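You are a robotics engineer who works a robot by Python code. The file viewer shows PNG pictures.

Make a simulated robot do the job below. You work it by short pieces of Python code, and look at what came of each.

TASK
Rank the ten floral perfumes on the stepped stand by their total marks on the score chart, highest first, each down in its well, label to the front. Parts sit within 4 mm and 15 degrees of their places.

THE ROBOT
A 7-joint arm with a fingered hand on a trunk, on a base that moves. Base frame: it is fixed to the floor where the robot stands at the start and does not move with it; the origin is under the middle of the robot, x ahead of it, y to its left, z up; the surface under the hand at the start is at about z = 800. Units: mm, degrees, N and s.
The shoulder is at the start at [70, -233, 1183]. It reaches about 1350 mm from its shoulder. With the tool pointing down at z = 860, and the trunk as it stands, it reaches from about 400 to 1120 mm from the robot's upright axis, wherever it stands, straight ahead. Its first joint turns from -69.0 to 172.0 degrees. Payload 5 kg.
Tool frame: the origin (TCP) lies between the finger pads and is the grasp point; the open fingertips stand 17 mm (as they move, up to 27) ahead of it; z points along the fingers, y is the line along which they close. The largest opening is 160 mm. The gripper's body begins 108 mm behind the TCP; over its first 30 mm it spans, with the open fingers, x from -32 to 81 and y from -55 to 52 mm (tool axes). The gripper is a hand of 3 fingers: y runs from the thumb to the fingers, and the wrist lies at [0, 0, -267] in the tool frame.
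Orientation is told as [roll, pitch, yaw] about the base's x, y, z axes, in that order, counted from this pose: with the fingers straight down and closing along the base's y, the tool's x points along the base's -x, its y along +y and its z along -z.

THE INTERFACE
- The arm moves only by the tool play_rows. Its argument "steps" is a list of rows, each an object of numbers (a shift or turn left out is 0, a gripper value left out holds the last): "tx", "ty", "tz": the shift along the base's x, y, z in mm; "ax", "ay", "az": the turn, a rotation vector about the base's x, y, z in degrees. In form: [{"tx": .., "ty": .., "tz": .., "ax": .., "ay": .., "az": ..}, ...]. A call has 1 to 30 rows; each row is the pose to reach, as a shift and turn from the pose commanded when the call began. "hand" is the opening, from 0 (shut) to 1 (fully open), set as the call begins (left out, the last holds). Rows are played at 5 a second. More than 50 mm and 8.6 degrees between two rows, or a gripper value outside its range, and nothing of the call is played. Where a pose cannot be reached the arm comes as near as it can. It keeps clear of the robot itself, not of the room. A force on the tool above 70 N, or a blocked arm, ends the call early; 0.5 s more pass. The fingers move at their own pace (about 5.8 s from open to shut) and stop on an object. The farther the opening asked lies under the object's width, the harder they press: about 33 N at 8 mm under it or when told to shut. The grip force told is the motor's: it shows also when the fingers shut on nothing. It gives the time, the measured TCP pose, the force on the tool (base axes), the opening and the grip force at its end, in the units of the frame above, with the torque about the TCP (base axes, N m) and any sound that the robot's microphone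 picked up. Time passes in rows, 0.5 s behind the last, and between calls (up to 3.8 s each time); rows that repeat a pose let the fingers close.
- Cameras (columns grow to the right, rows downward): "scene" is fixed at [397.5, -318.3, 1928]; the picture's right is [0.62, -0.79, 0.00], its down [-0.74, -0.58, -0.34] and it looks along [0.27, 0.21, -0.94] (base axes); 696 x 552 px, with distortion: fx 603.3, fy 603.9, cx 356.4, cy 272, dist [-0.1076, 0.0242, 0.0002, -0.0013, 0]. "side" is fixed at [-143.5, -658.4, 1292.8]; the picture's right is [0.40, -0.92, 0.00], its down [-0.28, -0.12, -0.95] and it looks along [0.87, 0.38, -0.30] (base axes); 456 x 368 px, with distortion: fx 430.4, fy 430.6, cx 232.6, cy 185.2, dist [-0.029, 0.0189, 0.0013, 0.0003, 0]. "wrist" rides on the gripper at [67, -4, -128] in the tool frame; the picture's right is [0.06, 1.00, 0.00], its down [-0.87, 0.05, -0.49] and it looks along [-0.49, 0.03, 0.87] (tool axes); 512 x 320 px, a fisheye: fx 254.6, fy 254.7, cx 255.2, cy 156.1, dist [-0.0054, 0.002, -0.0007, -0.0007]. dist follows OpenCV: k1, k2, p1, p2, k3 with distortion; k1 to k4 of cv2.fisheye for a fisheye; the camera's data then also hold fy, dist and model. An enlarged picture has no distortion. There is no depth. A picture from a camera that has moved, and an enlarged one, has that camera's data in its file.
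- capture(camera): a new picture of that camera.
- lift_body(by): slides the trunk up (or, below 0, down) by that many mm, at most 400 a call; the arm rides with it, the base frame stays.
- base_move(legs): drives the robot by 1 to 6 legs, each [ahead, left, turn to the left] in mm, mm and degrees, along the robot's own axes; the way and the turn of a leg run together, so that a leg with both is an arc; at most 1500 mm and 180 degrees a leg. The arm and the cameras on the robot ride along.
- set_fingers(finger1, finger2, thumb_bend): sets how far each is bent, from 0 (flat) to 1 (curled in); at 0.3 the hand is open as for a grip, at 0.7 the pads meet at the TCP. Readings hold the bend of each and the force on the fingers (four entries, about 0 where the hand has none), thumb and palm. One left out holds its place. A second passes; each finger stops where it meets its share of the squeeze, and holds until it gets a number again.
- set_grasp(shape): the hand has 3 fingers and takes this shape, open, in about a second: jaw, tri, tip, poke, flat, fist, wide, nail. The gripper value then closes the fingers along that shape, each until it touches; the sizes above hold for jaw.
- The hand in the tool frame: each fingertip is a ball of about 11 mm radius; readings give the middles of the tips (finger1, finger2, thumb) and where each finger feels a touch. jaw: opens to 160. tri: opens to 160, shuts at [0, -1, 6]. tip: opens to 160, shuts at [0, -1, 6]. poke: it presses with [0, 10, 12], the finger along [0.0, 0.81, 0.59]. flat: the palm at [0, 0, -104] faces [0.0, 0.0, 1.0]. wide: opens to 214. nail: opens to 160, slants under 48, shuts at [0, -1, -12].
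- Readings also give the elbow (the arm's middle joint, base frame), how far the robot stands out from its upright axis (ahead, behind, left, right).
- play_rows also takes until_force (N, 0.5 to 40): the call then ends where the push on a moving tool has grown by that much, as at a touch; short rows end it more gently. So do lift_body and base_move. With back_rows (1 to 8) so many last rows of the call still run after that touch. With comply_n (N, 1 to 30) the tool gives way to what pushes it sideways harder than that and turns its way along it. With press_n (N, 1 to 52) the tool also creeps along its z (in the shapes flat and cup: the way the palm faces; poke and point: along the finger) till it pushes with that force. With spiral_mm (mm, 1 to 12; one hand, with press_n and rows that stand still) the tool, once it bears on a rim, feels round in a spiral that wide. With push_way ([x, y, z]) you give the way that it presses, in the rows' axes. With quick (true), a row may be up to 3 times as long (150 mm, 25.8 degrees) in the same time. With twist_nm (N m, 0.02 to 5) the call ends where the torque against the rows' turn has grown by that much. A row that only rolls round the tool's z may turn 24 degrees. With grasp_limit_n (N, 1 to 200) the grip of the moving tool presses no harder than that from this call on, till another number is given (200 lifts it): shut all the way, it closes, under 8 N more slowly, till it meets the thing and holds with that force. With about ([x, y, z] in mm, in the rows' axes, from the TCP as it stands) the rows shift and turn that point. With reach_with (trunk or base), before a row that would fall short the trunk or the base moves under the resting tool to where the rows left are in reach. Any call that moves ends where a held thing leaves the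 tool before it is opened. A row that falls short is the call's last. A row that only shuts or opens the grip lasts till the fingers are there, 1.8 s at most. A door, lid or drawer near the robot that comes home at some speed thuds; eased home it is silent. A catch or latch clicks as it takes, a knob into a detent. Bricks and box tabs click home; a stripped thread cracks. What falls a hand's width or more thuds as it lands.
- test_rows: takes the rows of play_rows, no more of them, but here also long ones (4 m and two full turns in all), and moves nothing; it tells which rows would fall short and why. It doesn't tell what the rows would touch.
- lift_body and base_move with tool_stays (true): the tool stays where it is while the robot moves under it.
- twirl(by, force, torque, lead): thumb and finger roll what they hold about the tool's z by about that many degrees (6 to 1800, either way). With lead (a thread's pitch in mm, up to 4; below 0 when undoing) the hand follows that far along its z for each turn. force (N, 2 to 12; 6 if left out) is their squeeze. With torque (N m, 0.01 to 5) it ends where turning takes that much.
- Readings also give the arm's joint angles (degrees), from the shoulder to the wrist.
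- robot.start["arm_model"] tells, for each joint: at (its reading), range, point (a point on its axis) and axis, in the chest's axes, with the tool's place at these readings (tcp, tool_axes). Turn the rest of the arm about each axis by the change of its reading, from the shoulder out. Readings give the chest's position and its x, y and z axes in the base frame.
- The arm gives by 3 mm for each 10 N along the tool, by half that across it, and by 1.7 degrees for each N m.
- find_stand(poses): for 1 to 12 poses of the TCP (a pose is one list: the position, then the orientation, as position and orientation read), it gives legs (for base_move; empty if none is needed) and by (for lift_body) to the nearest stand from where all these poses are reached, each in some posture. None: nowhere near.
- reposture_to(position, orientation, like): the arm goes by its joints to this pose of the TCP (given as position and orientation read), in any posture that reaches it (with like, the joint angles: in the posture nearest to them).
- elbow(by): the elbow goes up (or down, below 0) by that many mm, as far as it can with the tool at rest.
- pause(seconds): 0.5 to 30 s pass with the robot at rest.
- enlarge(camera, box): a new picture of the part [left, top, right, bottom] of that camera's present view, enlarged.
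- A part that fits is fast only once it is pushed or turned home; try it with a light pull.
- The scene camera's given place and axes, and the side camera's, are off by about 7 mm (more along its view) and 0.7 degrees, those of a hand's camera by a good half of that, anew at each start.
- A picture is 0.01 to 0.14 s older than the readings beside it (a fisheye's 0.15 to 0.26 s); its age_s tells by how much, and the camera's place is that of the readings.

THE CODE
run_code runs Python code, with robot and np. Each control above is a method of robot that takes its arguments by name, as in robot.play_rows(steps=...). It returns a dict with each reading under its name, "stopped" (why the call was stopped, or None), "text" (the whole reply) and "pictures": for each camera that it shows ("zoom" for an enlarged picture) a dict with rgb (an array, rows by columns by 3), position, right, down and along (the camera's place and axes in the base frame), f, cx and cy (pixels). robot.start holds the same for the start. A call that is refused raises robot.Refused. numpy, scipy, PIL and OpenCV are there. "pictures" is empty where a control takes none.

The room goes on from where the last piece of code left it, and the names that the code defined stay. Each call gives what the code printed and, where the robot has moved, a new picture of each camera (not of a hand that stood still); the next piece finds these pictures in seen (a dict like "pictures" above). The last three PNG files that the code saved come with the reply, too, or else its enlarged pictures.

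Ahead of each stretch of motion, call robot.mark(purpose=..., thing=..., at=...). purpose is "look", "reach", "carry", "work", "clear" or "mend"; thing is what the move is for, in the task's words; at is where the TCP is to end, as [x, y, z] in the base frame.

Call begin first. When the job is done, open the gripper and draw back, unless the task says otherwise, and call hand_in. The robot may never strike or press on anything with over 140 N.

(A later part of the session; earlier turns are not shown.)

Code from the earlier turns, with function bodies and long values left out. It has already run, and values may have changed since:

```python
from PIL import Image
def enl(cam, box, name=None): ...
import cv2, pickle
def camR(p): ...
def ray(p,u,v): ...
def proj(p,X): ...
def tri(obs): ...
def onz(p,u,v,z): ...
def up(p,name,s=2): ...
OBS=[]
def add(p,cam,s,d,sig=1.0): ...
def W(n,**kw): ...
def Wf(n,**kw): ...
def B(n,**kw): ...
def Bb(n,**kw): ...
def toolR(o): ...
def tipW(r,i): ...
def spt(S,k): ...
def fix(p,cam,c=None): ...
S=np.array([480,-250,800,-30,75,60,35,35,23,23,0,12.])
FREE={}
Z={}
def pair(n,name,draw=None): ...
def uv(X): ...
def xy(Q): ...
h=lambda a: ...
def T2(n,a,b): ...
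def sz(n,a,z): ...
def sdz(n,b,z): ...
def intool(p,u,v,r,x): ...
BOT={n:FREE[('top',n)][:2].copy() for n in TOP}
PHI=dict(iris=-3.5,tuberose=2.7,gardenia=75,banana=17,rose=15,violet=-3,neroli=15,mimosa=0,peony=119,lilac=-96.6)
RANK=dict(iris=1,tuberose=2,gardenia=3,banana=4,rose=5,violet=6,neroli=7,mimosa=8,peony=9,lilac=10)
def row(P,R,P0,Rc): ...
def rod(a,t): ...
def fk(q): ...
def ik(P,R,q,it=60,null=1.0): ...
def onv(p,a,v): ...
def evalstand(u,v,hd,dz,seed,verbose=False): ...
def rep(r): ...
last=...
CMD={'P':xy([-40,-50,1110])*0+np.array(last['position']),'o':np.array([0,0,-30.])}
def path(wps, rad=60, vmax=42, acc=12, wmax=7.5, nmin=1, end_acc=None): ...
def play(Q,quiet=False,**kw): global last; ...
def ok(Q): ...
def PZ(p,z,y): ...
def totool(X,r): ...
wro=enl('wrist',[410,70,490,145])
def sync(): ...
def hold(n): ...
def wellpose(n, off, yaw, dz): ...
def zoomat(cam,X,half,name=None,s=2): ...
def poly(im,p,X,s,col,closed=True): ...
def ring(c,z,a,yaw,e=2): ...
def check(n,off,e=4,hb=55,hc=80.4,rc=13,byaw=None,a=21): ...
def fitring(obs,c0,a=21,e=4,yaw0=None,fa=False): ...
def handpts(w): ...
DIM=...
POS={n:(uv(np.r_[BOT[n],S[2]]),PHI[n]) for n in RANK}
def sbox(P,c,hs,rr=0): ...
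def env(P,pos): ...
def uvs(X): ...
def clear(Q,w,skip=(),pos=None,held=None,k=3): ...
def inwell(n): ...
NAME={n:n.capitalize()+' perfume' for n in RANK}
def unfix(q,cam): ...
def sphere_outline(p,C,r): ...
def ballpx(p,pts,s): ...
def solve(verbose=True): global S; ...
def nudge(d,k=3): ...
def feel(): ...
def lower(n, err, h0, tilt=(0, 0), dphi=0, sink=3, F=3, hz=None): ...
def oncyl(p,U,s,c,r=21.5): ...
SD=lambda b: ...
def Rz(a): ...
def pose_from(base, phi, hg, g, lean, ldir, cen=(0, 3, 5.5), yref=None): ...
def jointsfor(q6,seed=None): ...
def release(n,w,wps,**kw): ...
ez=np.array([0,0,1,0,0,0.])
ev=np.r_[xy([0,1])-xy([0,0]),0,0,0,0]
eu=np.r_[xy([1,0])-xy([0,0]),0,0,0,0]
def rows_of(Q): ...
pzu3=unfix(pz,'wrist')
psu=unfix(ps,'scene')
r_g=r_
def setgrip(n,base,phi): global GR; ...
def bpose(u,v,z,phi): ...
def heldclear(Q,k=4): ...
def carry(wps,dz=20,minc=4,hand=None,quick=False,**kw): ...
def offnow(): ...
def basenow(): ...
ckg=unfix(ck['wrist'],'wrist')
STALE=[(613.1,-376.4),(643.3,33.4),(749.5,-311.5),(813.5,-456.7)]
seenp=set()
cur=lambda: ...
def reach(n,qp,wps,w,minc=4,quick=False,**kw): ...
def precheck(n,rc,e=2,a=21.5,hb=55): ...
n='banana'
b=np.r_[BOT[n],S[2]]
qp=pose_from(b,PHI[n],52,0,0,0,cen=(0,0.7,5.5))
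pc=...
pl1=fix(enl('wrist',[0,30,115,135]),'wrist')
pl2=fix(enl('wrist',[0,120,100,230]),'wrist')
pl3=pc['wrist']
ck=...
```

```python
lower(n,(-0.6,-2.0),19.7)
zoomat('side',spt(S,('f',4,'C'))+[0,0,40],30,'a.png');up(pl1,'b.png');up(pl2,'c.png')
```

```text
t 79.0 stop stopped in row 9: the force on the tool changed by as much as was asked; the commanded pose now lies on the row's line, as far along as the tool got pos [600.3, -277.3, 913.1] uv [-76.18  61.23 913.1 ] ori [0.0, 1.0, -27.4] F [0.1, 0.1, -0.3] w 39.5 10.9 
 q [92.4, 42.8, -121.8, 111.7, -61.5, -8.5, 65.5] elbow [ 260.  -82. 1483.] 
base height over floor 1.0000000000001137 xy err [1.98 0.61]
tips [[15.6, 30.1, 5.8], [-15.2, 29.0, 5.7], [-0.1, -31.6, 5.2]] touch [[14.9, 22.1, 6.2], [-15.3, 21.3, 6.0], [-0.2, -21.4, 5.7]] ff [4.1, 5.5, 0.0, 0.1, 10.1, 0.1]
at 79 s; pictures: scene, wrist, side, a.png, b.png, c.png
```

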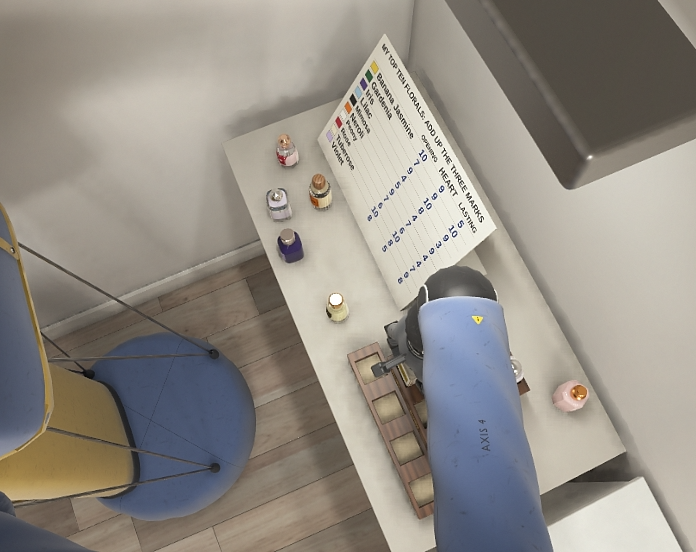

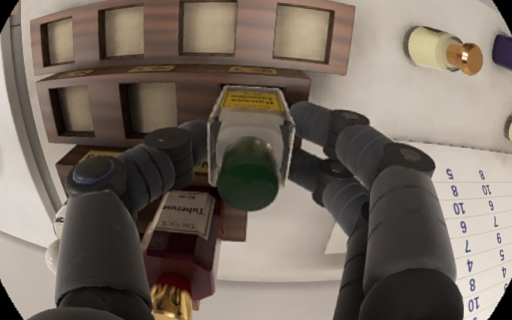

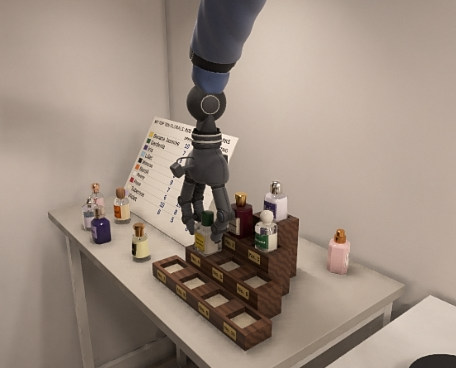

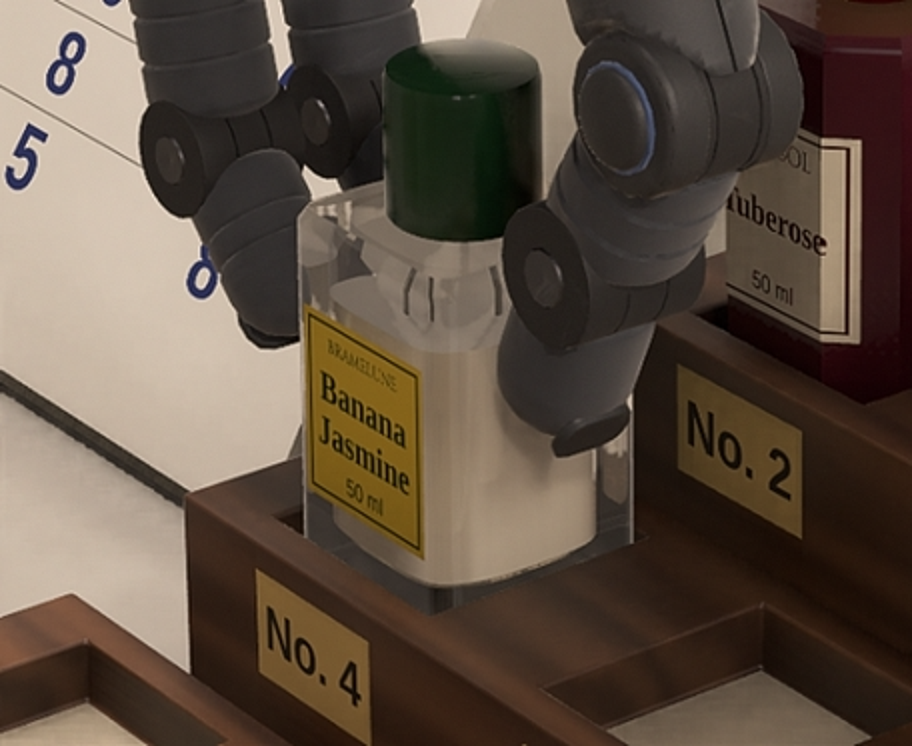

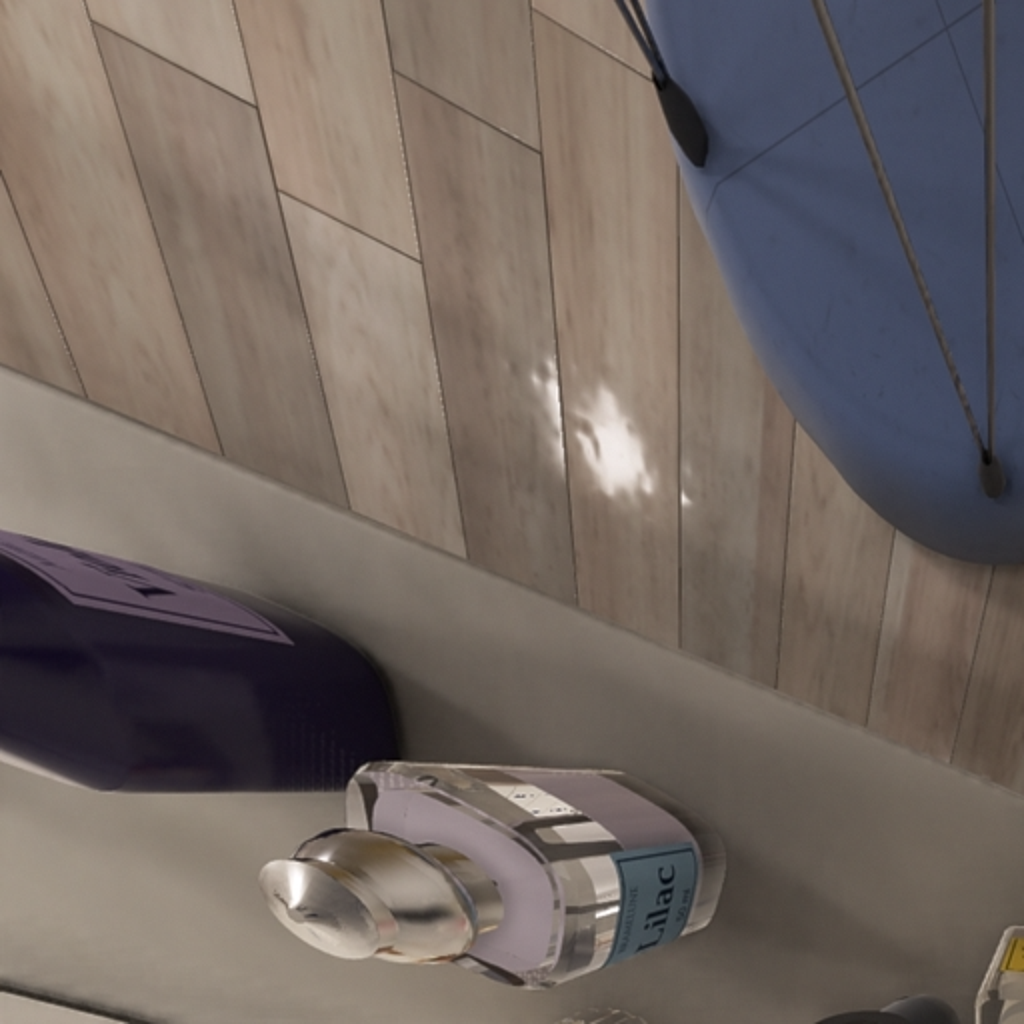

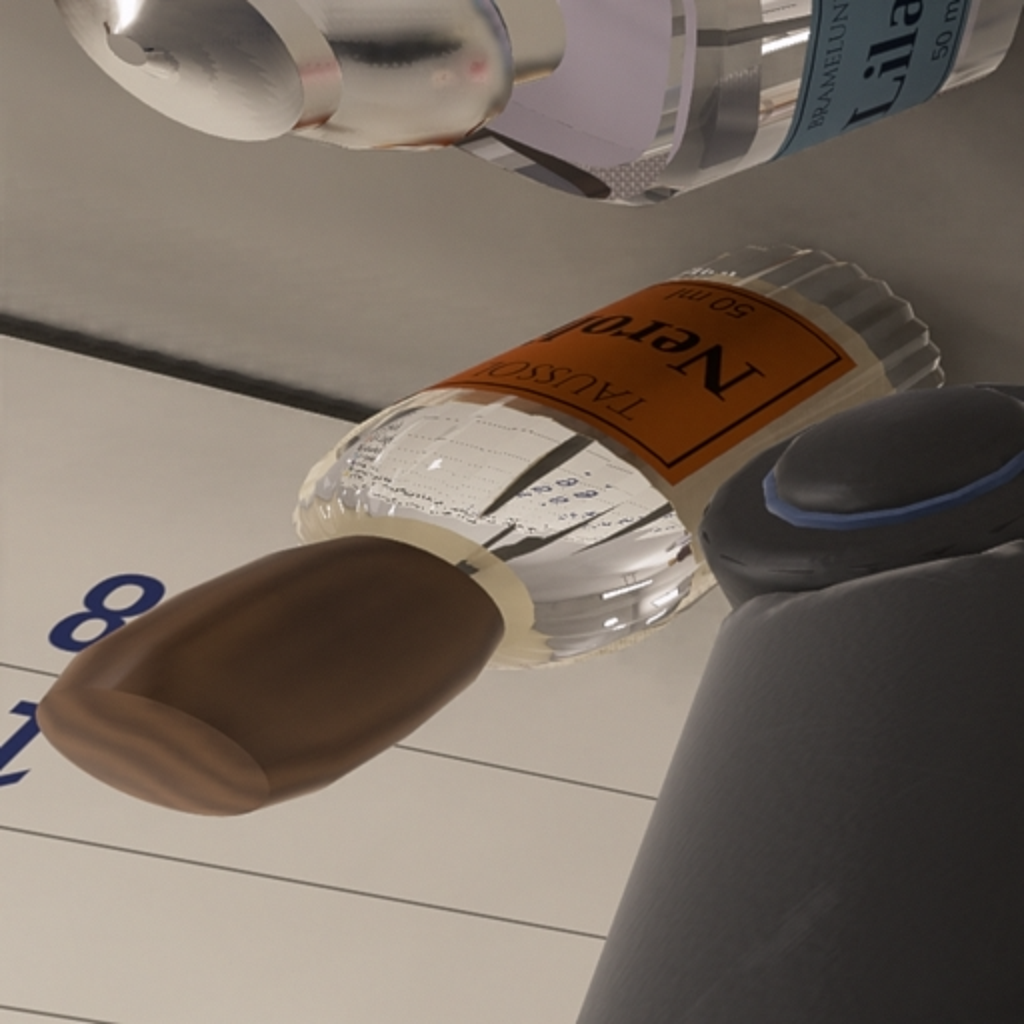

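```python
c=BOT['neroli'];fz=lambda n,cam:fix(Z[n][cam],cam)
print('neroli left',[oncyl(pl2,a,2,c) for a in[(857,365),(675,485)]],'right',[oncyl(fz('neroli','scene'),a,1,c) for a in[(327,348),(340,446)]],[oncyl(fz('neroli','side'),SD(a),1.5,c) for a in[(1041,300),(1046,420)]],'50ml',[oncyl(pl2,a,2,c) for a in[(752,313),(668,294)]])
c=BOT['rose']
print('rose left',[oncyl(pl3,a,2,c,r_) for a,r_ in[((314,596),21.3),((267,750),19.5)]],'right',[oncyl(fz('rose','scene'),a,1,c,r_) for a,r_ in[((351,427),21.3),((360,332),19.5)]],[oncyl(fix(wro,'wrist'),a,2,c,r_) for a,r_ in[((188,463),21.3),((316,553),19.5)]])
def onaxis(p,U,s,c):
    o,d=ray(p,(U[0]+.5)/s-.5,(U[1]+.5)/s-.5);t=((c[:2]-o[:2])@d[:2])/(d[:2]@d[:2]);X=o+t*d;return round(float(np.linalg.norm(X[:2]-c[:2])),1),round(float(X[2]-S[2]),1)
for m,pts in dict(rose=[(986,158),(979,180),(1080,172),(988,200),(1002,222),(1003,240)],violet=[(966,103),(971,165),(975,205),(1089,150),(937,265)],neroli=[(1000,120),(992,160),(1099,160),(1008,212),(970,250)],mimosa=[(951,98),(953,117),(1077,105),(972,150),(1068,150),(975,200),(946,200)],peony=[(1010,50),(1003,100),(1097,80),(985,110),(982,160),(1112,140),(925,200)],lilac=[(1006,125),(1003,140),(992,162),(1100,155),(1000,182),(1012,200),(1013,212),(963,215)]).items():
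    print(m,[onaxis(fz(m,'side'),SD(a),1.5,BOT[m]) for a in pts])
```

```text
neroli left [(-56.1, 16.5), (-56.3, 53.0)] right [(58.3, 58.9), (57.8, 15.1)] [(56.7, 56.2), (53.0, 22.3)] 50ml [(-14.2, 21.4), (18.6, 22.0)]
rose left [(-56.2, 11.0), (-67.0, 47.5)] right [(58.8, 13.3), (75.2, 48.8)] [(57.6, 15.9), (76.3, 49.0)]
rose [(11.1, 87.8), (13.5, 81.5), (13.6, 81.1), (11.7, 75.4), (8.6, 68.5), (8.9, 63.2)]
violet [(13.0, 93.3), (13.3, 77.4), (13.4, 67.1), (13.9, 77.9), (23.5, 53.0)]
neroli [(10.3, 99.7), (13.2, 88.9), (14.1, 86.4), (10.3, 74.0), (20.9, 64.4)]
mimosa [(13.5, 84.5), (13.4, 80.0), (13.2, 80.2), (9.9, 71.7), (10.6, 69.6), (10.1, 59.7), (16.3, 60.4)]
peony [(8.5, 95.4), (9.1, 84.0), (9.4, 90.8), (12.6, 81.3), (12.3, 69.8), (13.5, 77.7), (23.3, 59.3)]
lilac [(8.8, 87.6), (9.9, 83.7), (13.2, 78.1), (13.2, 76.8), (11.8, 72.5), (9.4, 67.2), (9.5, 63.9), (21.6, 64.7)]
at 79 s; pictures: none, as the robot has not moved
```

```python
PHI['neroli']=1.0;PHI['rose']=2.0
HG=dict(rose=81,violet=82,neroli=87,mimosa=81.5,peony=79.5,lilac=77.3)
DIM['banana']=(68,97,13.5,3);DIM['peony']=(69,98,13,12);DIM['lilac']=(65,92,13.2,11);DIM['gardenia']=(60,89,13.5,21)
CEN=(0,2.7,5.3)
pos=dict(POS);pos['banana']=inwell('banana')
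for m in ['rose','violet','neroli','mimosa','peony','lilac']:
    b_=np.r_[BOT[m],S[2]];wf=spt(S,('f',RANK[m],'C'));print(m)
    for lean in(0,5):
        best=[]
        for ld in([0] if lean==0 else(-90,-60,-30,0)):
            for g in range(-180,180,10):
                a=clear(pose_from(b_,PHI[m],HG[m],g,lean,ld,CEN),36,[m],pos,k=1)[0];c_=clear(pose_from(wf,0,HG[m],g,lean,ld,CEN),30,[m],pos,k=1)[0]
                best.append((min(a[1],c_[1]),lean,ld,g,a,c_))
        if lean==0: print('  ',[(r[3],r[0]) for r in best if r[0]>4])
        print('  ',sorted([r for r in best if abs(r[3])<=60],reverse=True)[:2])
    pos[m]=inwell(m)
```

```text
rose
   [(-180, 9.3), (0, 8.4), (10, 8.0), (20, 5.2), (30, 5.4), (160, 8.0), (170, 11.8)]
   [(8.4, 0, 0, 0, ('neroli', 45.9), ('tuberose', 8.4)), (8.0, 0, 0, 10, ('neroli', 44.7), ('banana', 8.0))]
   [(10.7, 5, 0, 10, ('neroli', 38.0), ('banana', 10.7)), (10.2, 5, -30, 10, ('neroli', 39.7), ('banana', 10.2))]
violet
   [(-180, 14.4), (-170, 14.4), (-160, 16.1), (-150, 19.7), (-140, 23.6), (-130, 21.2), (-120, 13.0), (-110, 5.5), (0, 9.5), (10, 9.8), (20, 7.3), (30, 7.4), (40, 10.7), (50, 16.3), (60, 23.5), (70, 19.7), (80, 13.5), (90, 8.2), (150, 6.3), (160, 11.0), (170, 14.4)]
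   [(23.5, 0, 0, 60, ('lilac', 39.0), ('rose', 23.5)), (16.3, 0, 0, 50, ('lilac', 32.4), ('rose', 16.3))]
   [(25.0, 5, -30, 60, ('lilac', 39.5), ('step2', 25.0)), (24.8, 5, -60, 60, ('lilac', 39.0), ('rose', 24.8))]
neroli
   [(-180, 8.7), (-60, 10.0), (-50, 14.5), (-40, 19.0), (-30, 23.8), (-20, 28.6), (-10, 29.4), (0, 22.5), (10, 15.8), (20, 9.7), (30, 4.3), (100, 7.8), (110, 14.3), (120, 19.0), (130, 24.4), (140, 31.5), (150, 27.6), (160, 22.8), (170, 16.5)]
   [(29.4, 0, 0, -10, ('lilac', 45.7), ('banana', 29.4)), (28.6, 0, 0, -20, ('lilac', 50.6), ('banana', 28.6))]
   [(31.4, 5, -90, -10, ('lilac', 45.5), ('banana', 31.4)), (30.8, 5, -60, -10, ('lilac', 45.9), ('banana', 30.8))]
mimosa
   [(-180, 8.7), (0, 8.4), (10, 7.7), (20, 5.0), (160, 8.3), (170, 11.0)]
   [(8.4, 0, 0, 0, ('neroli', 59.7), ('banana', 8.4)), (7.7, 0, 0, 10, ('neroli', 51.7), ('neroli', 7.7))]
   [(10.0, 5, 0, 10, ('neroli', 47.5), ('neroli', 10.0)), (10.0, 5, -60, 0, ('neroli', 61.7), ('banana', 10.0))]
peony
   [(-180, 6.6), (10, 8.7), (160, 7.0), (170, 5.9)]
   [(8.7, 0, 0, 10, ('wall', 8.7), ('mimosa', 10.5)), (3.3, 0, 0, 0, ('wall', 3.3), ('rose', 8.7))]
   [(4.3, 5, -90, 10, ('wall', 4.3), ('mimosa', 10.5)), (0.7, 5, -90, 0, ('wall', 0.7), ('rose', 10.4))]
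lilac
   [(-180, 9.0), (-170, 10.4), (-160, 13.0), (-150, 17.0), (-140, 19.0), (-130, 17.6), (-120, 10.4), (0, 8.4), (10, 7.3), (20, 5.5), (30, 5.6), (40, 9.2), (50, 15.3), (60, 20.7), (70, 14.6), (80, 7.7), (160, 8.0), (170, 10.4)]
   [(20.7, 0, 0, 60, ('table', 64.6), ('step1', 20.7)), (15.3, 0, 0, 50, ('table', 64.6), ('peony', 15.3))]
   [(21.3, 5, -60, 60, ('table', 62.8), ('peony', 21.3)), (20.7, 5, -30, 60, ('table', 63.8), ('step1', 20.7))]
at 79 s; pictures: none, as the robot has not moved
```

```python
release('banana',54,[cur()+ez*72])
n='rose';b=np.r_[BOT[n],S[2]];qp=pose_from(b,PHI[n],HG[n],5,0,0,CEN)
if reach(n,qp,[cur()+ez*14-eu*60-ev*10,qp+ez*85],37,rad=[40,50],vmax=46): pc=precheck(n,6.5,e=2);print(CMD['P']-last['position'])
```

```text
clear 6 [('step2', 18.8), ('tuberose', 21.2), ('step1', 28.6)]
t 81.6 stop None pos [601.8, -276.4, 984.7] uv [-77.68  62.13 984.7 ] ori [0.0, 1.0, -27.4] F [0.5, -0.4, -0.6] w 53.4 0.1 
 q [98.1, 44.3, -120.1, 115.6, -65.8, -4.4, 68.1] elbow [ 270.  -92. 1528.] 
20 [('banana', 20.3), ('tuberose', 31.9), ('neroli', 45.0), ('lilac', 60.2), ('table', 68.3)] [('rose', 5.7), ('table', 68.3)]
t 86.3 stop None pos [809.7, 203.8, 888.4] uv [-599.38   21.59  888.4 ] ori [0.4, 0.0, -21.0] F [-0.3, 0.5, 0.1] w 36.0 0.1 
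 q [84.6, -7.8, -114.0, 87.1, -66.3, -4.4, 88.3] elbow [-209.   32. 1424.] 
top in tool [-0.32  0.38 -2.92]
[-0.53 -2.3  -1.92]
at 86 s; pictures: scene, wrist, side, a.png, b.png
```

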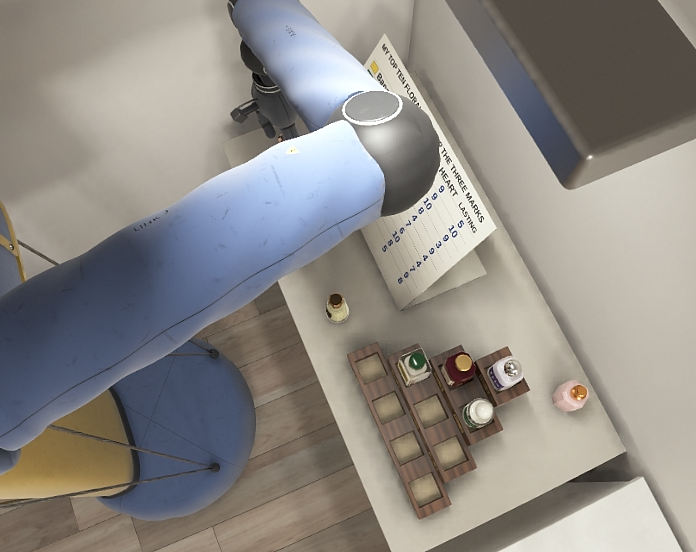

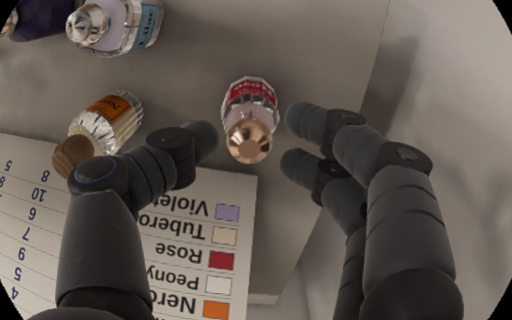

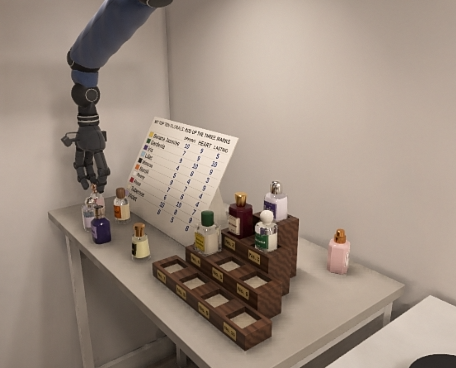

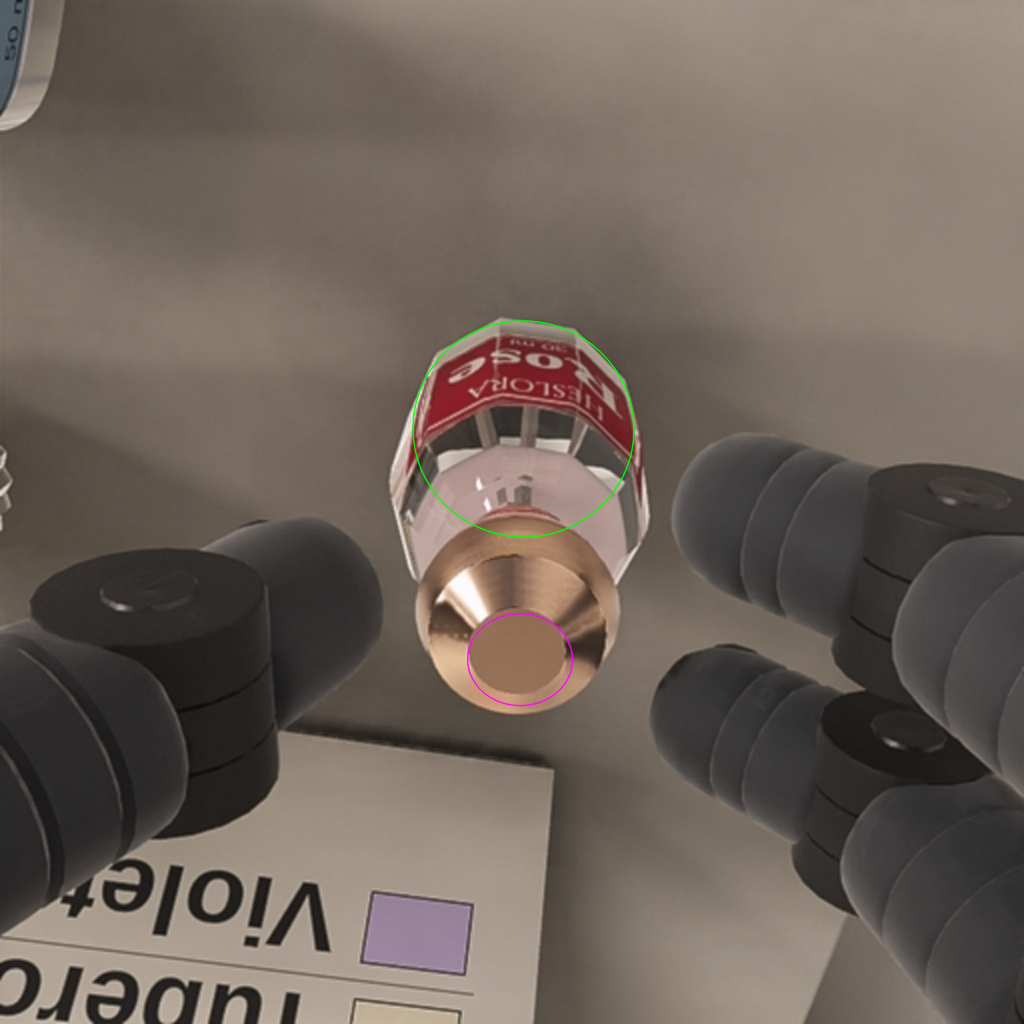

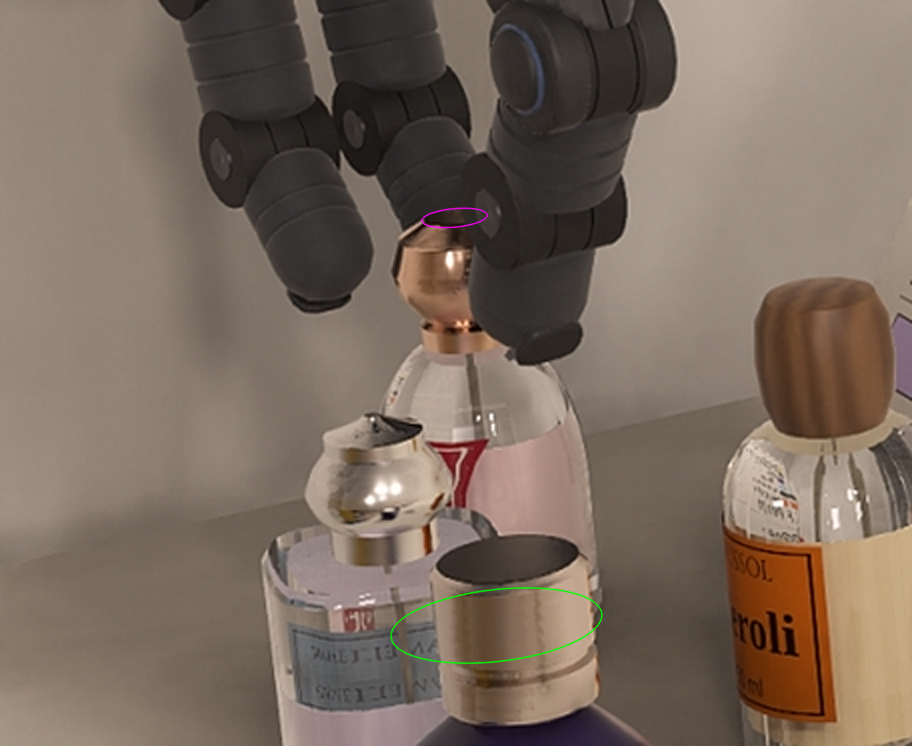

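```python
CMD['P']+=0.75*(np.array(last['position'])-CMD['P']);CMD['o'][:2]+=0.6*(np.array(last['orientation'][:2])-CMD['o'][:2])
_lower=lower
def play(Q,quiet=False,**kw):
    global last
    assert len(Q)<=30,len(Q)
    last=robot.play_rows(steps=rows_of(Q),**kw)
    if last['stopped'] and 'until_force' in kw: CMD['P']=np.r_[Q[-1][:2],last['position'][2]];CMD['o']=np.array(Q[-1][3:])
    elif last['stopped']: sync()
    else: CMD['P']=np.array(Q[-1][:3]);CMD['o']=np.array(Q[-1][3:])
    if not quiet: rep(last)
    return last
play(nudge([0.4,-2.5,2.0],6),hand=12/160,grasp_limit_n=11);feel()
pc=precheck(n,6.5)
```

```text
t 88.0 stop None pos [808.2, 199.5, 885.1] uv [-594.88   22.27  885.1 ] ori [0.4, 0.1, -21.0] F [-0.1, -0.1, -0.1] w 18.5 7.5 
 q [84.5, -7.6, -114.1, 87.3, -66.2, -4.6, 88.2] elbow [-207.   32. 1424.] 
tips [[15.0, 17.9, 5.9], [-15.5, 20.7, 6.8], [0.0, -20.3, 3.4]] touch [[9.8, 10.7, 3.7], [-8.6, 14.7, 4.3], [-0.3, -9.6, 3.9]] ff [2.6, 2.8, 0.0, 0.0, 5.4, 0.0]
top in tool [-0.17  4.96 -6.19]
at 88 s; pictures: scene, wrist, side, a.png, b.png
```

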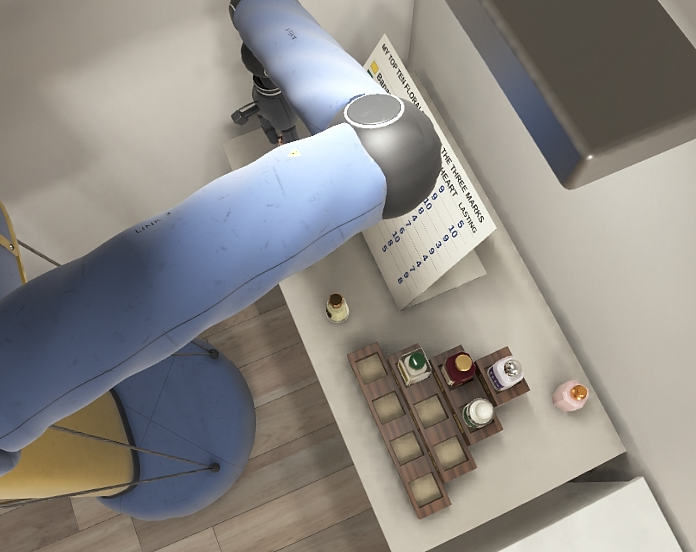

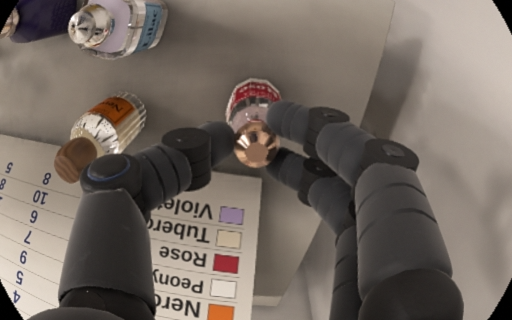

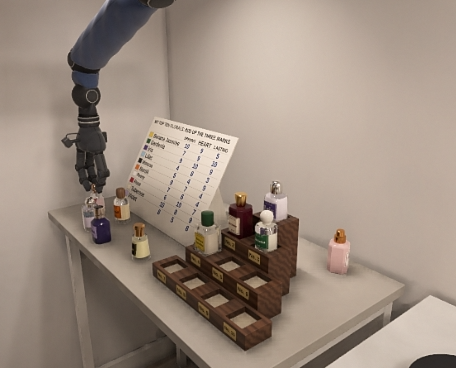

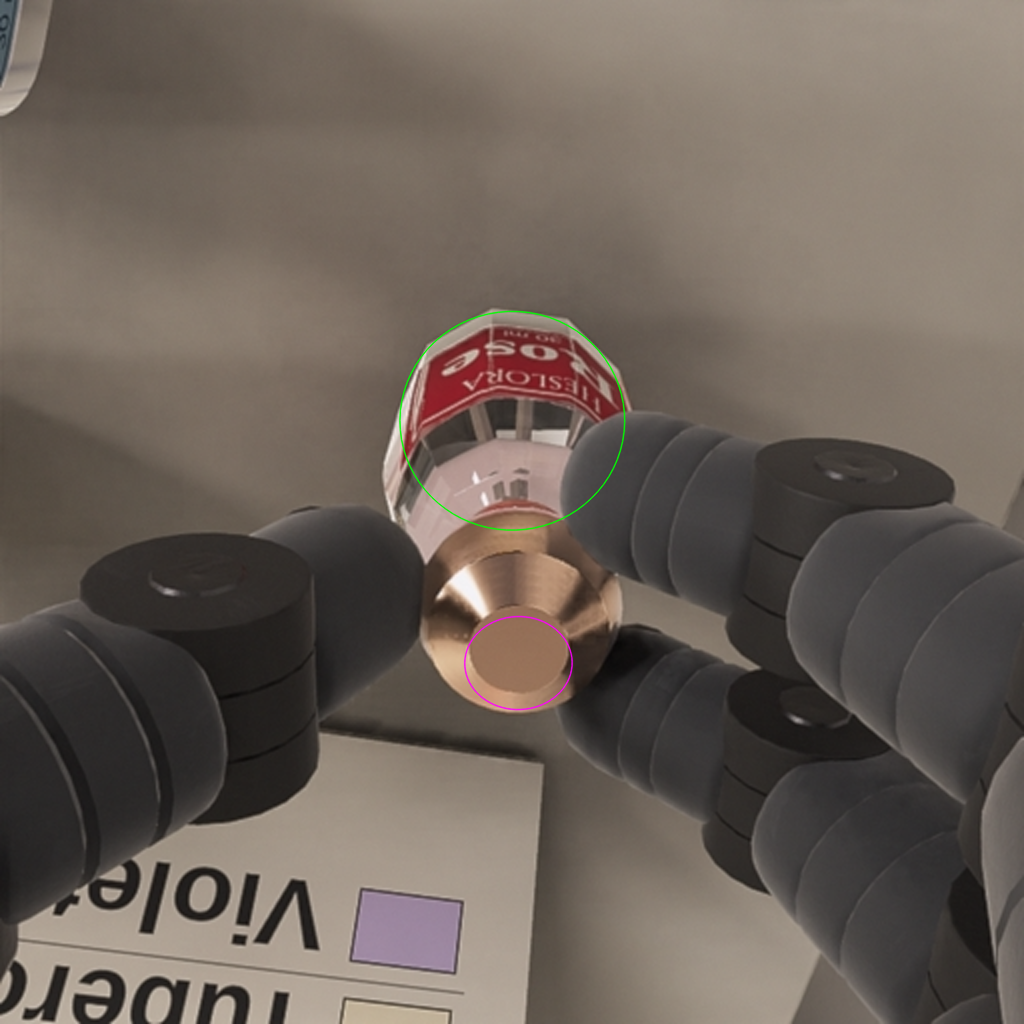

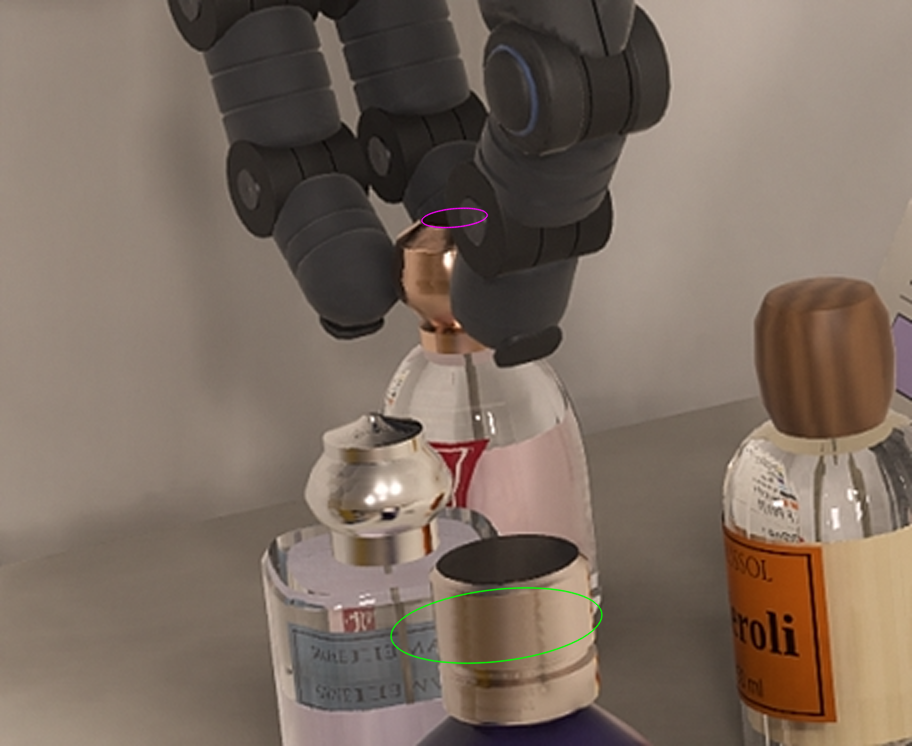

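```python
sync();setgrip(n,b,PHI[n])
if carry([(-598,20,935,2),(-90,-5,925,0),(0,20,905,0),(0,61.7,897,0)],rad=[36,70,30,16],vmax=42):
    ck=check(n,offnow(),e=2,hb=40,hc=81.3,rc=13.5,a=21.5)
```

```text
25 [('tuberose', 13.5), ('banana', 22.7), ('gardenia', 26.2), ('step2', 43.2)] [('step1', 7.9), ('step2', 8.9), ('banana', 13.5), ('tuberose', 26.3)]
t 93.3 stop None pos [564.0, -349.6, 958.9] uv [  4.7   62.91 958.9 ] ori [0.3, 0.2, -22.9] F [-0.3, 0.1, -1.0] w 15.9 11.3 
 q [98.4, 51.1, -124.3, 113.6, -62.3, -5.9, 54.4] elbow [ 319. -142. 1525.] 
tips [[15.1, 16.9, 5.6], [-14.7, 19.0, 6.4], [-0.2, -19.1, 4.2]] touch [[8.8, 11.2, 3.8], [-9.3, 13.7, 4.1], [-0.3, -9.7, 3.4]] ff [4.6, 5.3, 0.0, 0.1, 9.2, 0.0]
base vs well floor [-0.05  0.8  19.56]
at 93 s; pictures: scene, wrist, side, a.png, b.png, c.png
```

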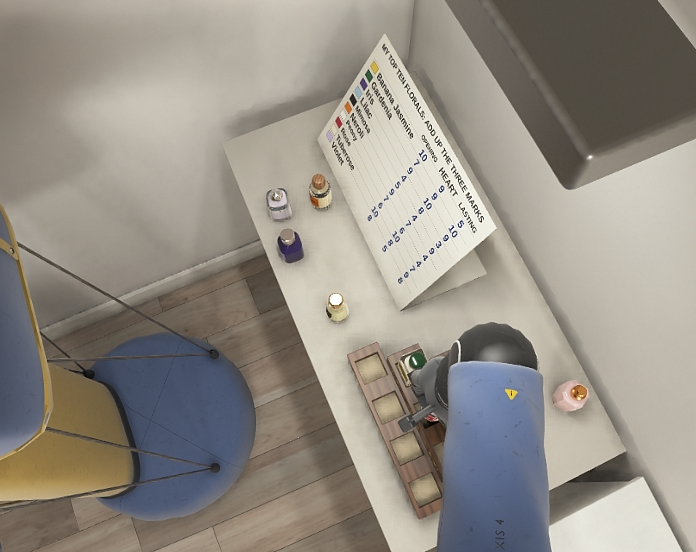

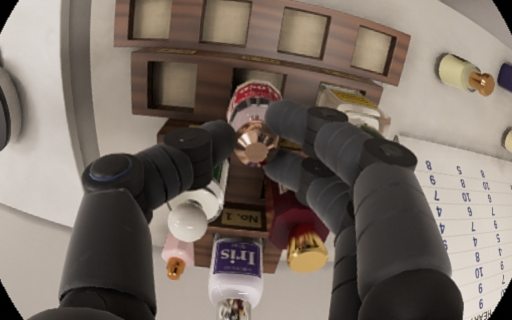

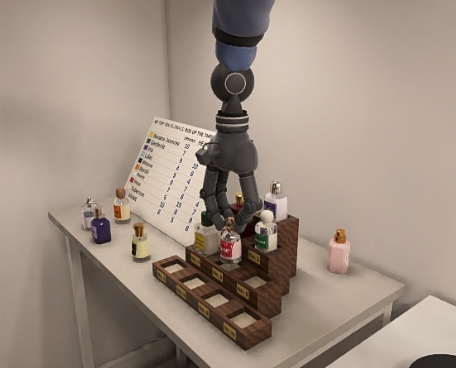

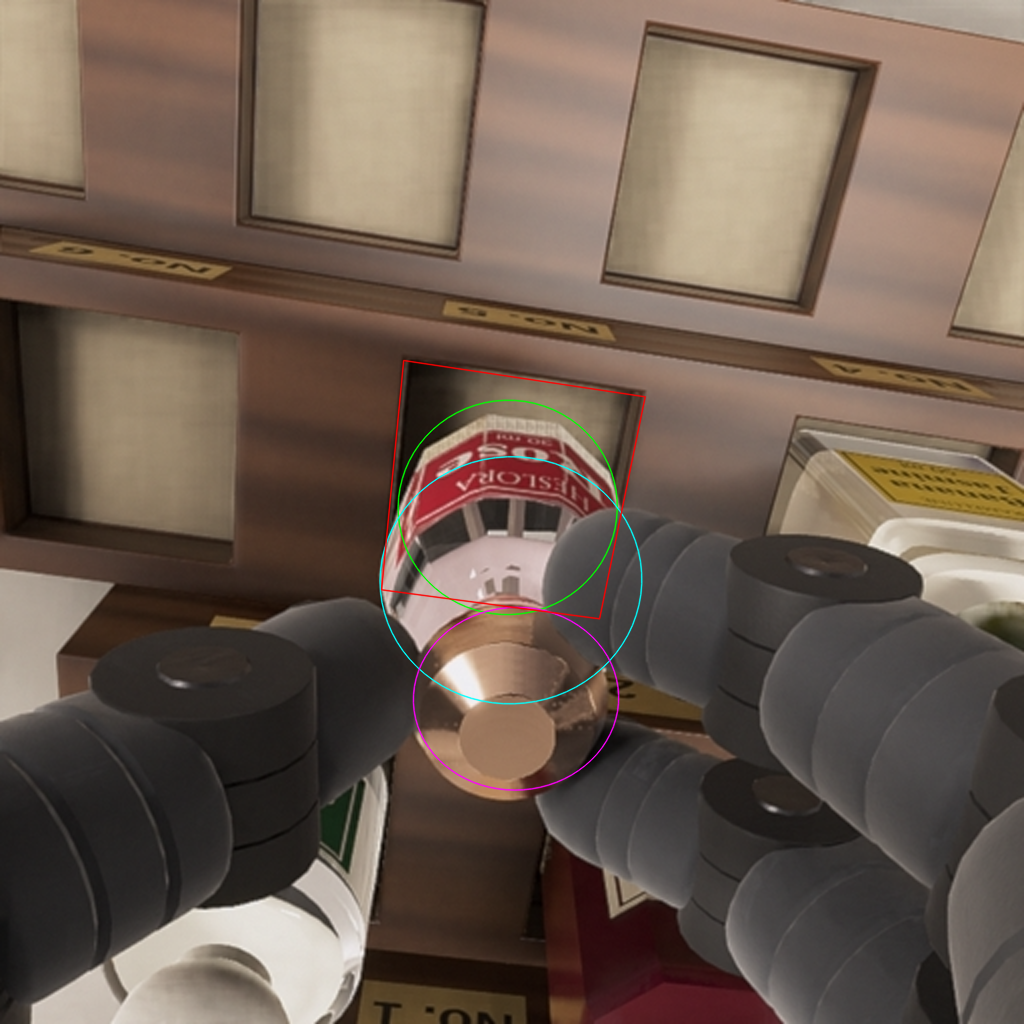

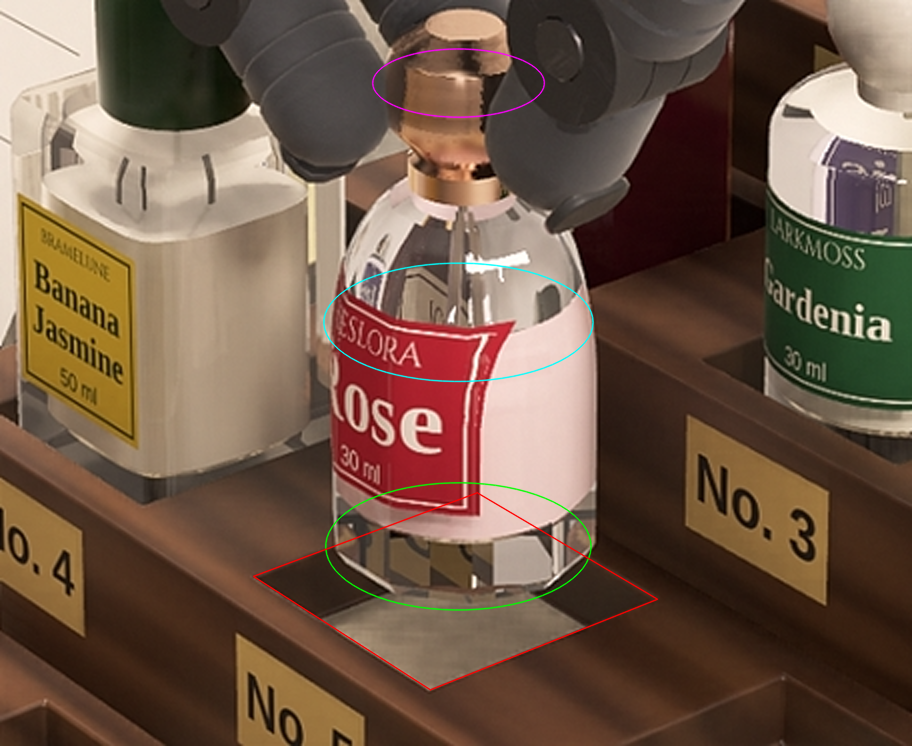

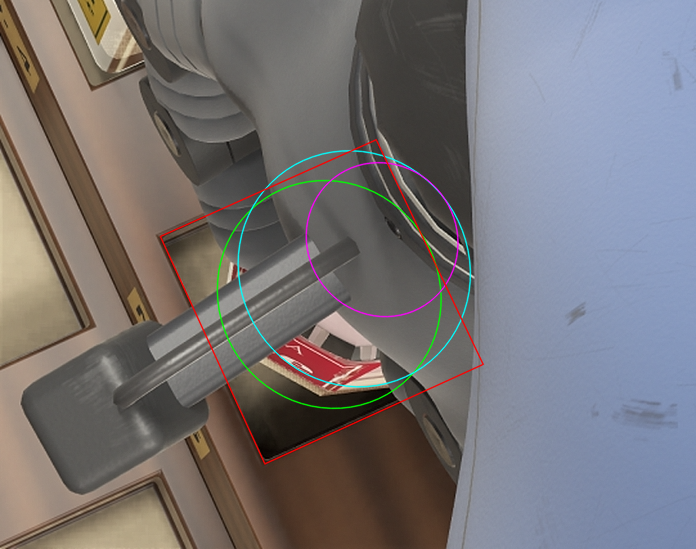

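```python
def measure(obs,a=21.3,e=2):
    x,er=fitring(obs,basenow(),a=a,e=e);d=uv(x[:3])-uv(spt(S,('f',RANK[GR['n']],'C')));print('base',d,'yaw',x[3]-S[3],'a',x[4],er);return d,x
d,x=measure([(ck['wrist'],2,[(421,453),(450,432),(485,414),(522,417),(560,421),(590,448)]),(ck['side'],2,[(338,555),(385,587),(430,593),(478,598),(520,593),(585,560)]),(ck['scene'],1,[(250,356),(288,377),(325,395),(365,391)])])
X,e=tri([(ck['wrist'],)+h((508,738)),(ck['side'],)+h((465,25))]);t=uv(X)-uv(x[:3]);tilt=np.degrees(t[:2]/t[2]);print(t,e,tilt)
a1=oncyl(ck['side'],(341,458),2,x[:3],21.3);a2=oncyl(ck['side'],(381,475),2,x[:3],21.3);a3=oncyl(ck['wrist'],(523,440),2,x[:3],21);print(a1,a2,a3)
assert np.abs(d[:2]).max()<6
lower(n,d[:2],d[2],tilt=tilt,dphi=a3[0])
zoomat('side',spt(S,('f',5,'C'))+[0,0,40],30,'a.png');
```

```text
base [-1.48  2.8  20.15] yaw 6.063740253074062 a 21.319970308629337 4.687428065742867
[ 2.67 -1.84 90.68] [0.21, 0.21] [ 1.69 -1.16]
(-13.8, 92.7) (14.5, 93.9) (4.8, 92.8)
t 95.6 stop stopped in row 9: the force on the tool changed by as much as was asked; the commanded pose now lies on the row's line, as far along as the tool got pos [564.6, -348.7, 940.3] uv [  3.62  63.02 940.3 ] ori [-1.4, 1.2, -27.6] F [0.1, -1.3, -0.8] w 16.0 10.9 
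 q [96.4, 49.5, -124.0, 112.2, -63.2, -6.7, 59.6] elbow [ 308. -128. 1514.] 
base height over floor 1.38629189217761 xy err [-0.07  1.51]
tips [[15.1, 16.9, 5.6], [-14.7, 19.0, 6.4], [-0.2, -19.1, 4.2]] touch [[9.7, 10.9, 4.5], [-8.9, 12.9, 3.8], [-0.1, -9.6, 3.7]] ff [4.6, 5.4, 0.0, 0.0, 9.4, 0.0]
at 96 s; pictures: scene, wrist, side, a.png
```

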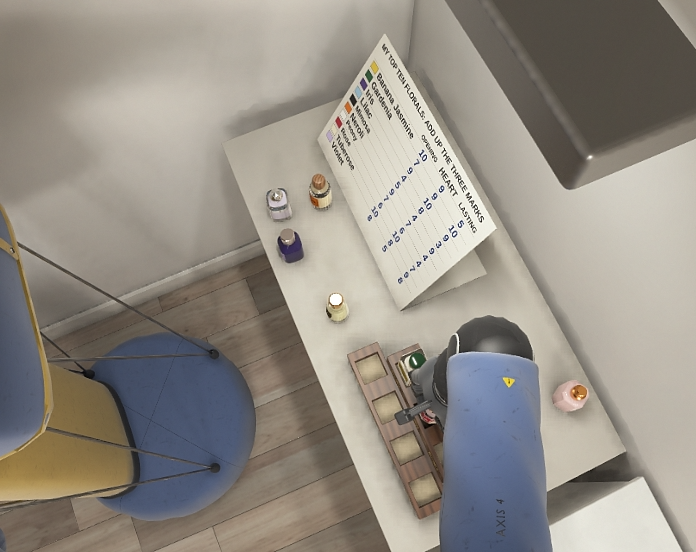

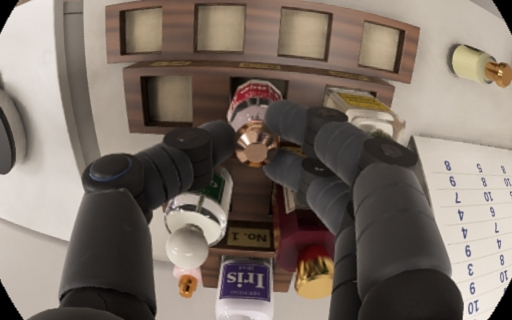

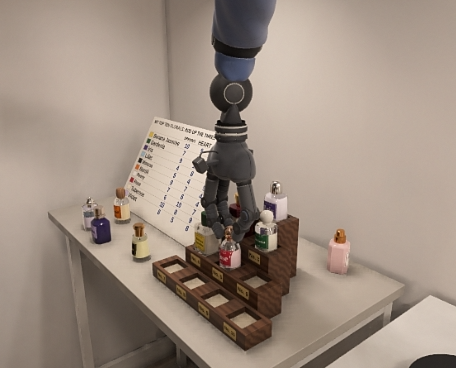

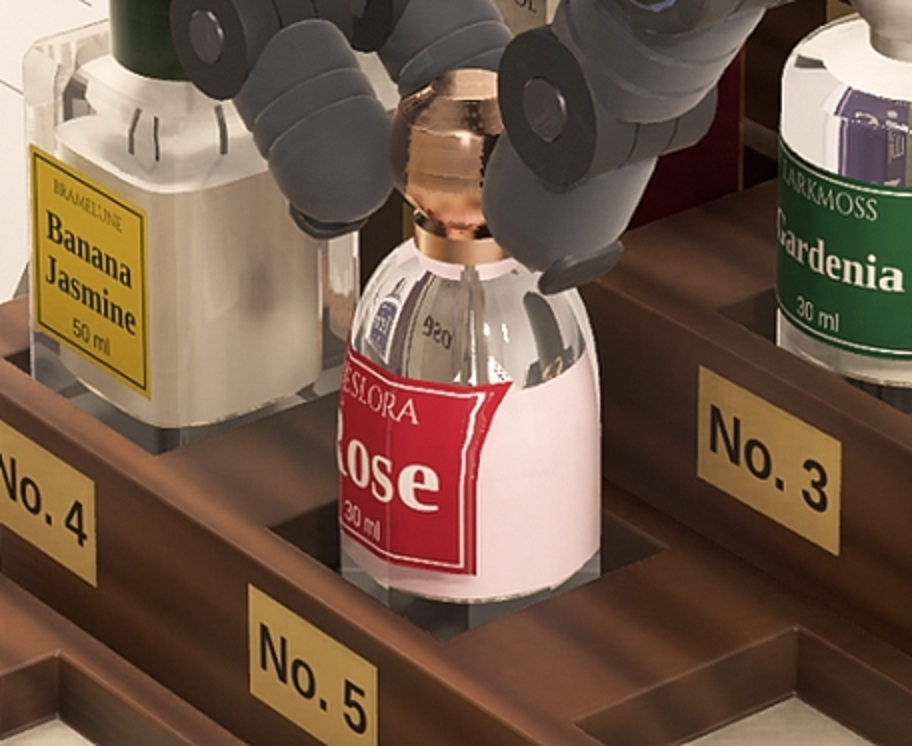

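```python
release('rose',30,[cur()+ez*48])
CEN=(1.2,3.0,5.3)
n='violet';b=np.r_[BOT[n],S[2]];qp=pose_from(b,PHI[n],HG[n],5,0,0,CEN)
if reach(n,qp,[cur()+ez*6-eu*60-ev*30,qp+ez*80],37,rad=[40,50],vmax=46): pc=precheck(n,12.5,e=4);print(CMD['P']-last['position'])
```

```text
clear 5 [('tuberose', 9.3), ('banana', 11.1), ('gardenia', 23.7)]
t 98.6 stop None pos [563.4, -346.6, 988.9] uv [  2.33  60.98 988.9 ] ori [-1.4, 1.2, -27.6] F [0.7, 1.2, -0.6] w 30.2 0.0 
 q [99.8, 50.8, -122.0, 114.7, -67.1, -4.2, 61.0] elbow [ 316. -137. 1531.] 
18 [('banana', 21.9), ('tuberose', 22.2), ('lilac', 23.0), ('rose', 26.8), ('gardenia', 40.3)] [('violet', 3.6), ('table', 69.3)]
t 102.3 stop None pos [656.0, 57.8, 888.1] uv [-398.48  -46.09  888.1 ] ori [-0.1, -0.1, -25.9] F [0.0, -0.7, -0.9] w 37.1 0.0 
 q [85.5, 10.9, -117.0, 112.4, -65.8, -14.7, 97.5] elbow [ -26.   36. 1431.] 
top in tool [ 1.9   0.81 -5.05]
[-1.58 -1.65 -0.62]
at 102 s; pictures: scene, wrist, side, a.png, b.png
```

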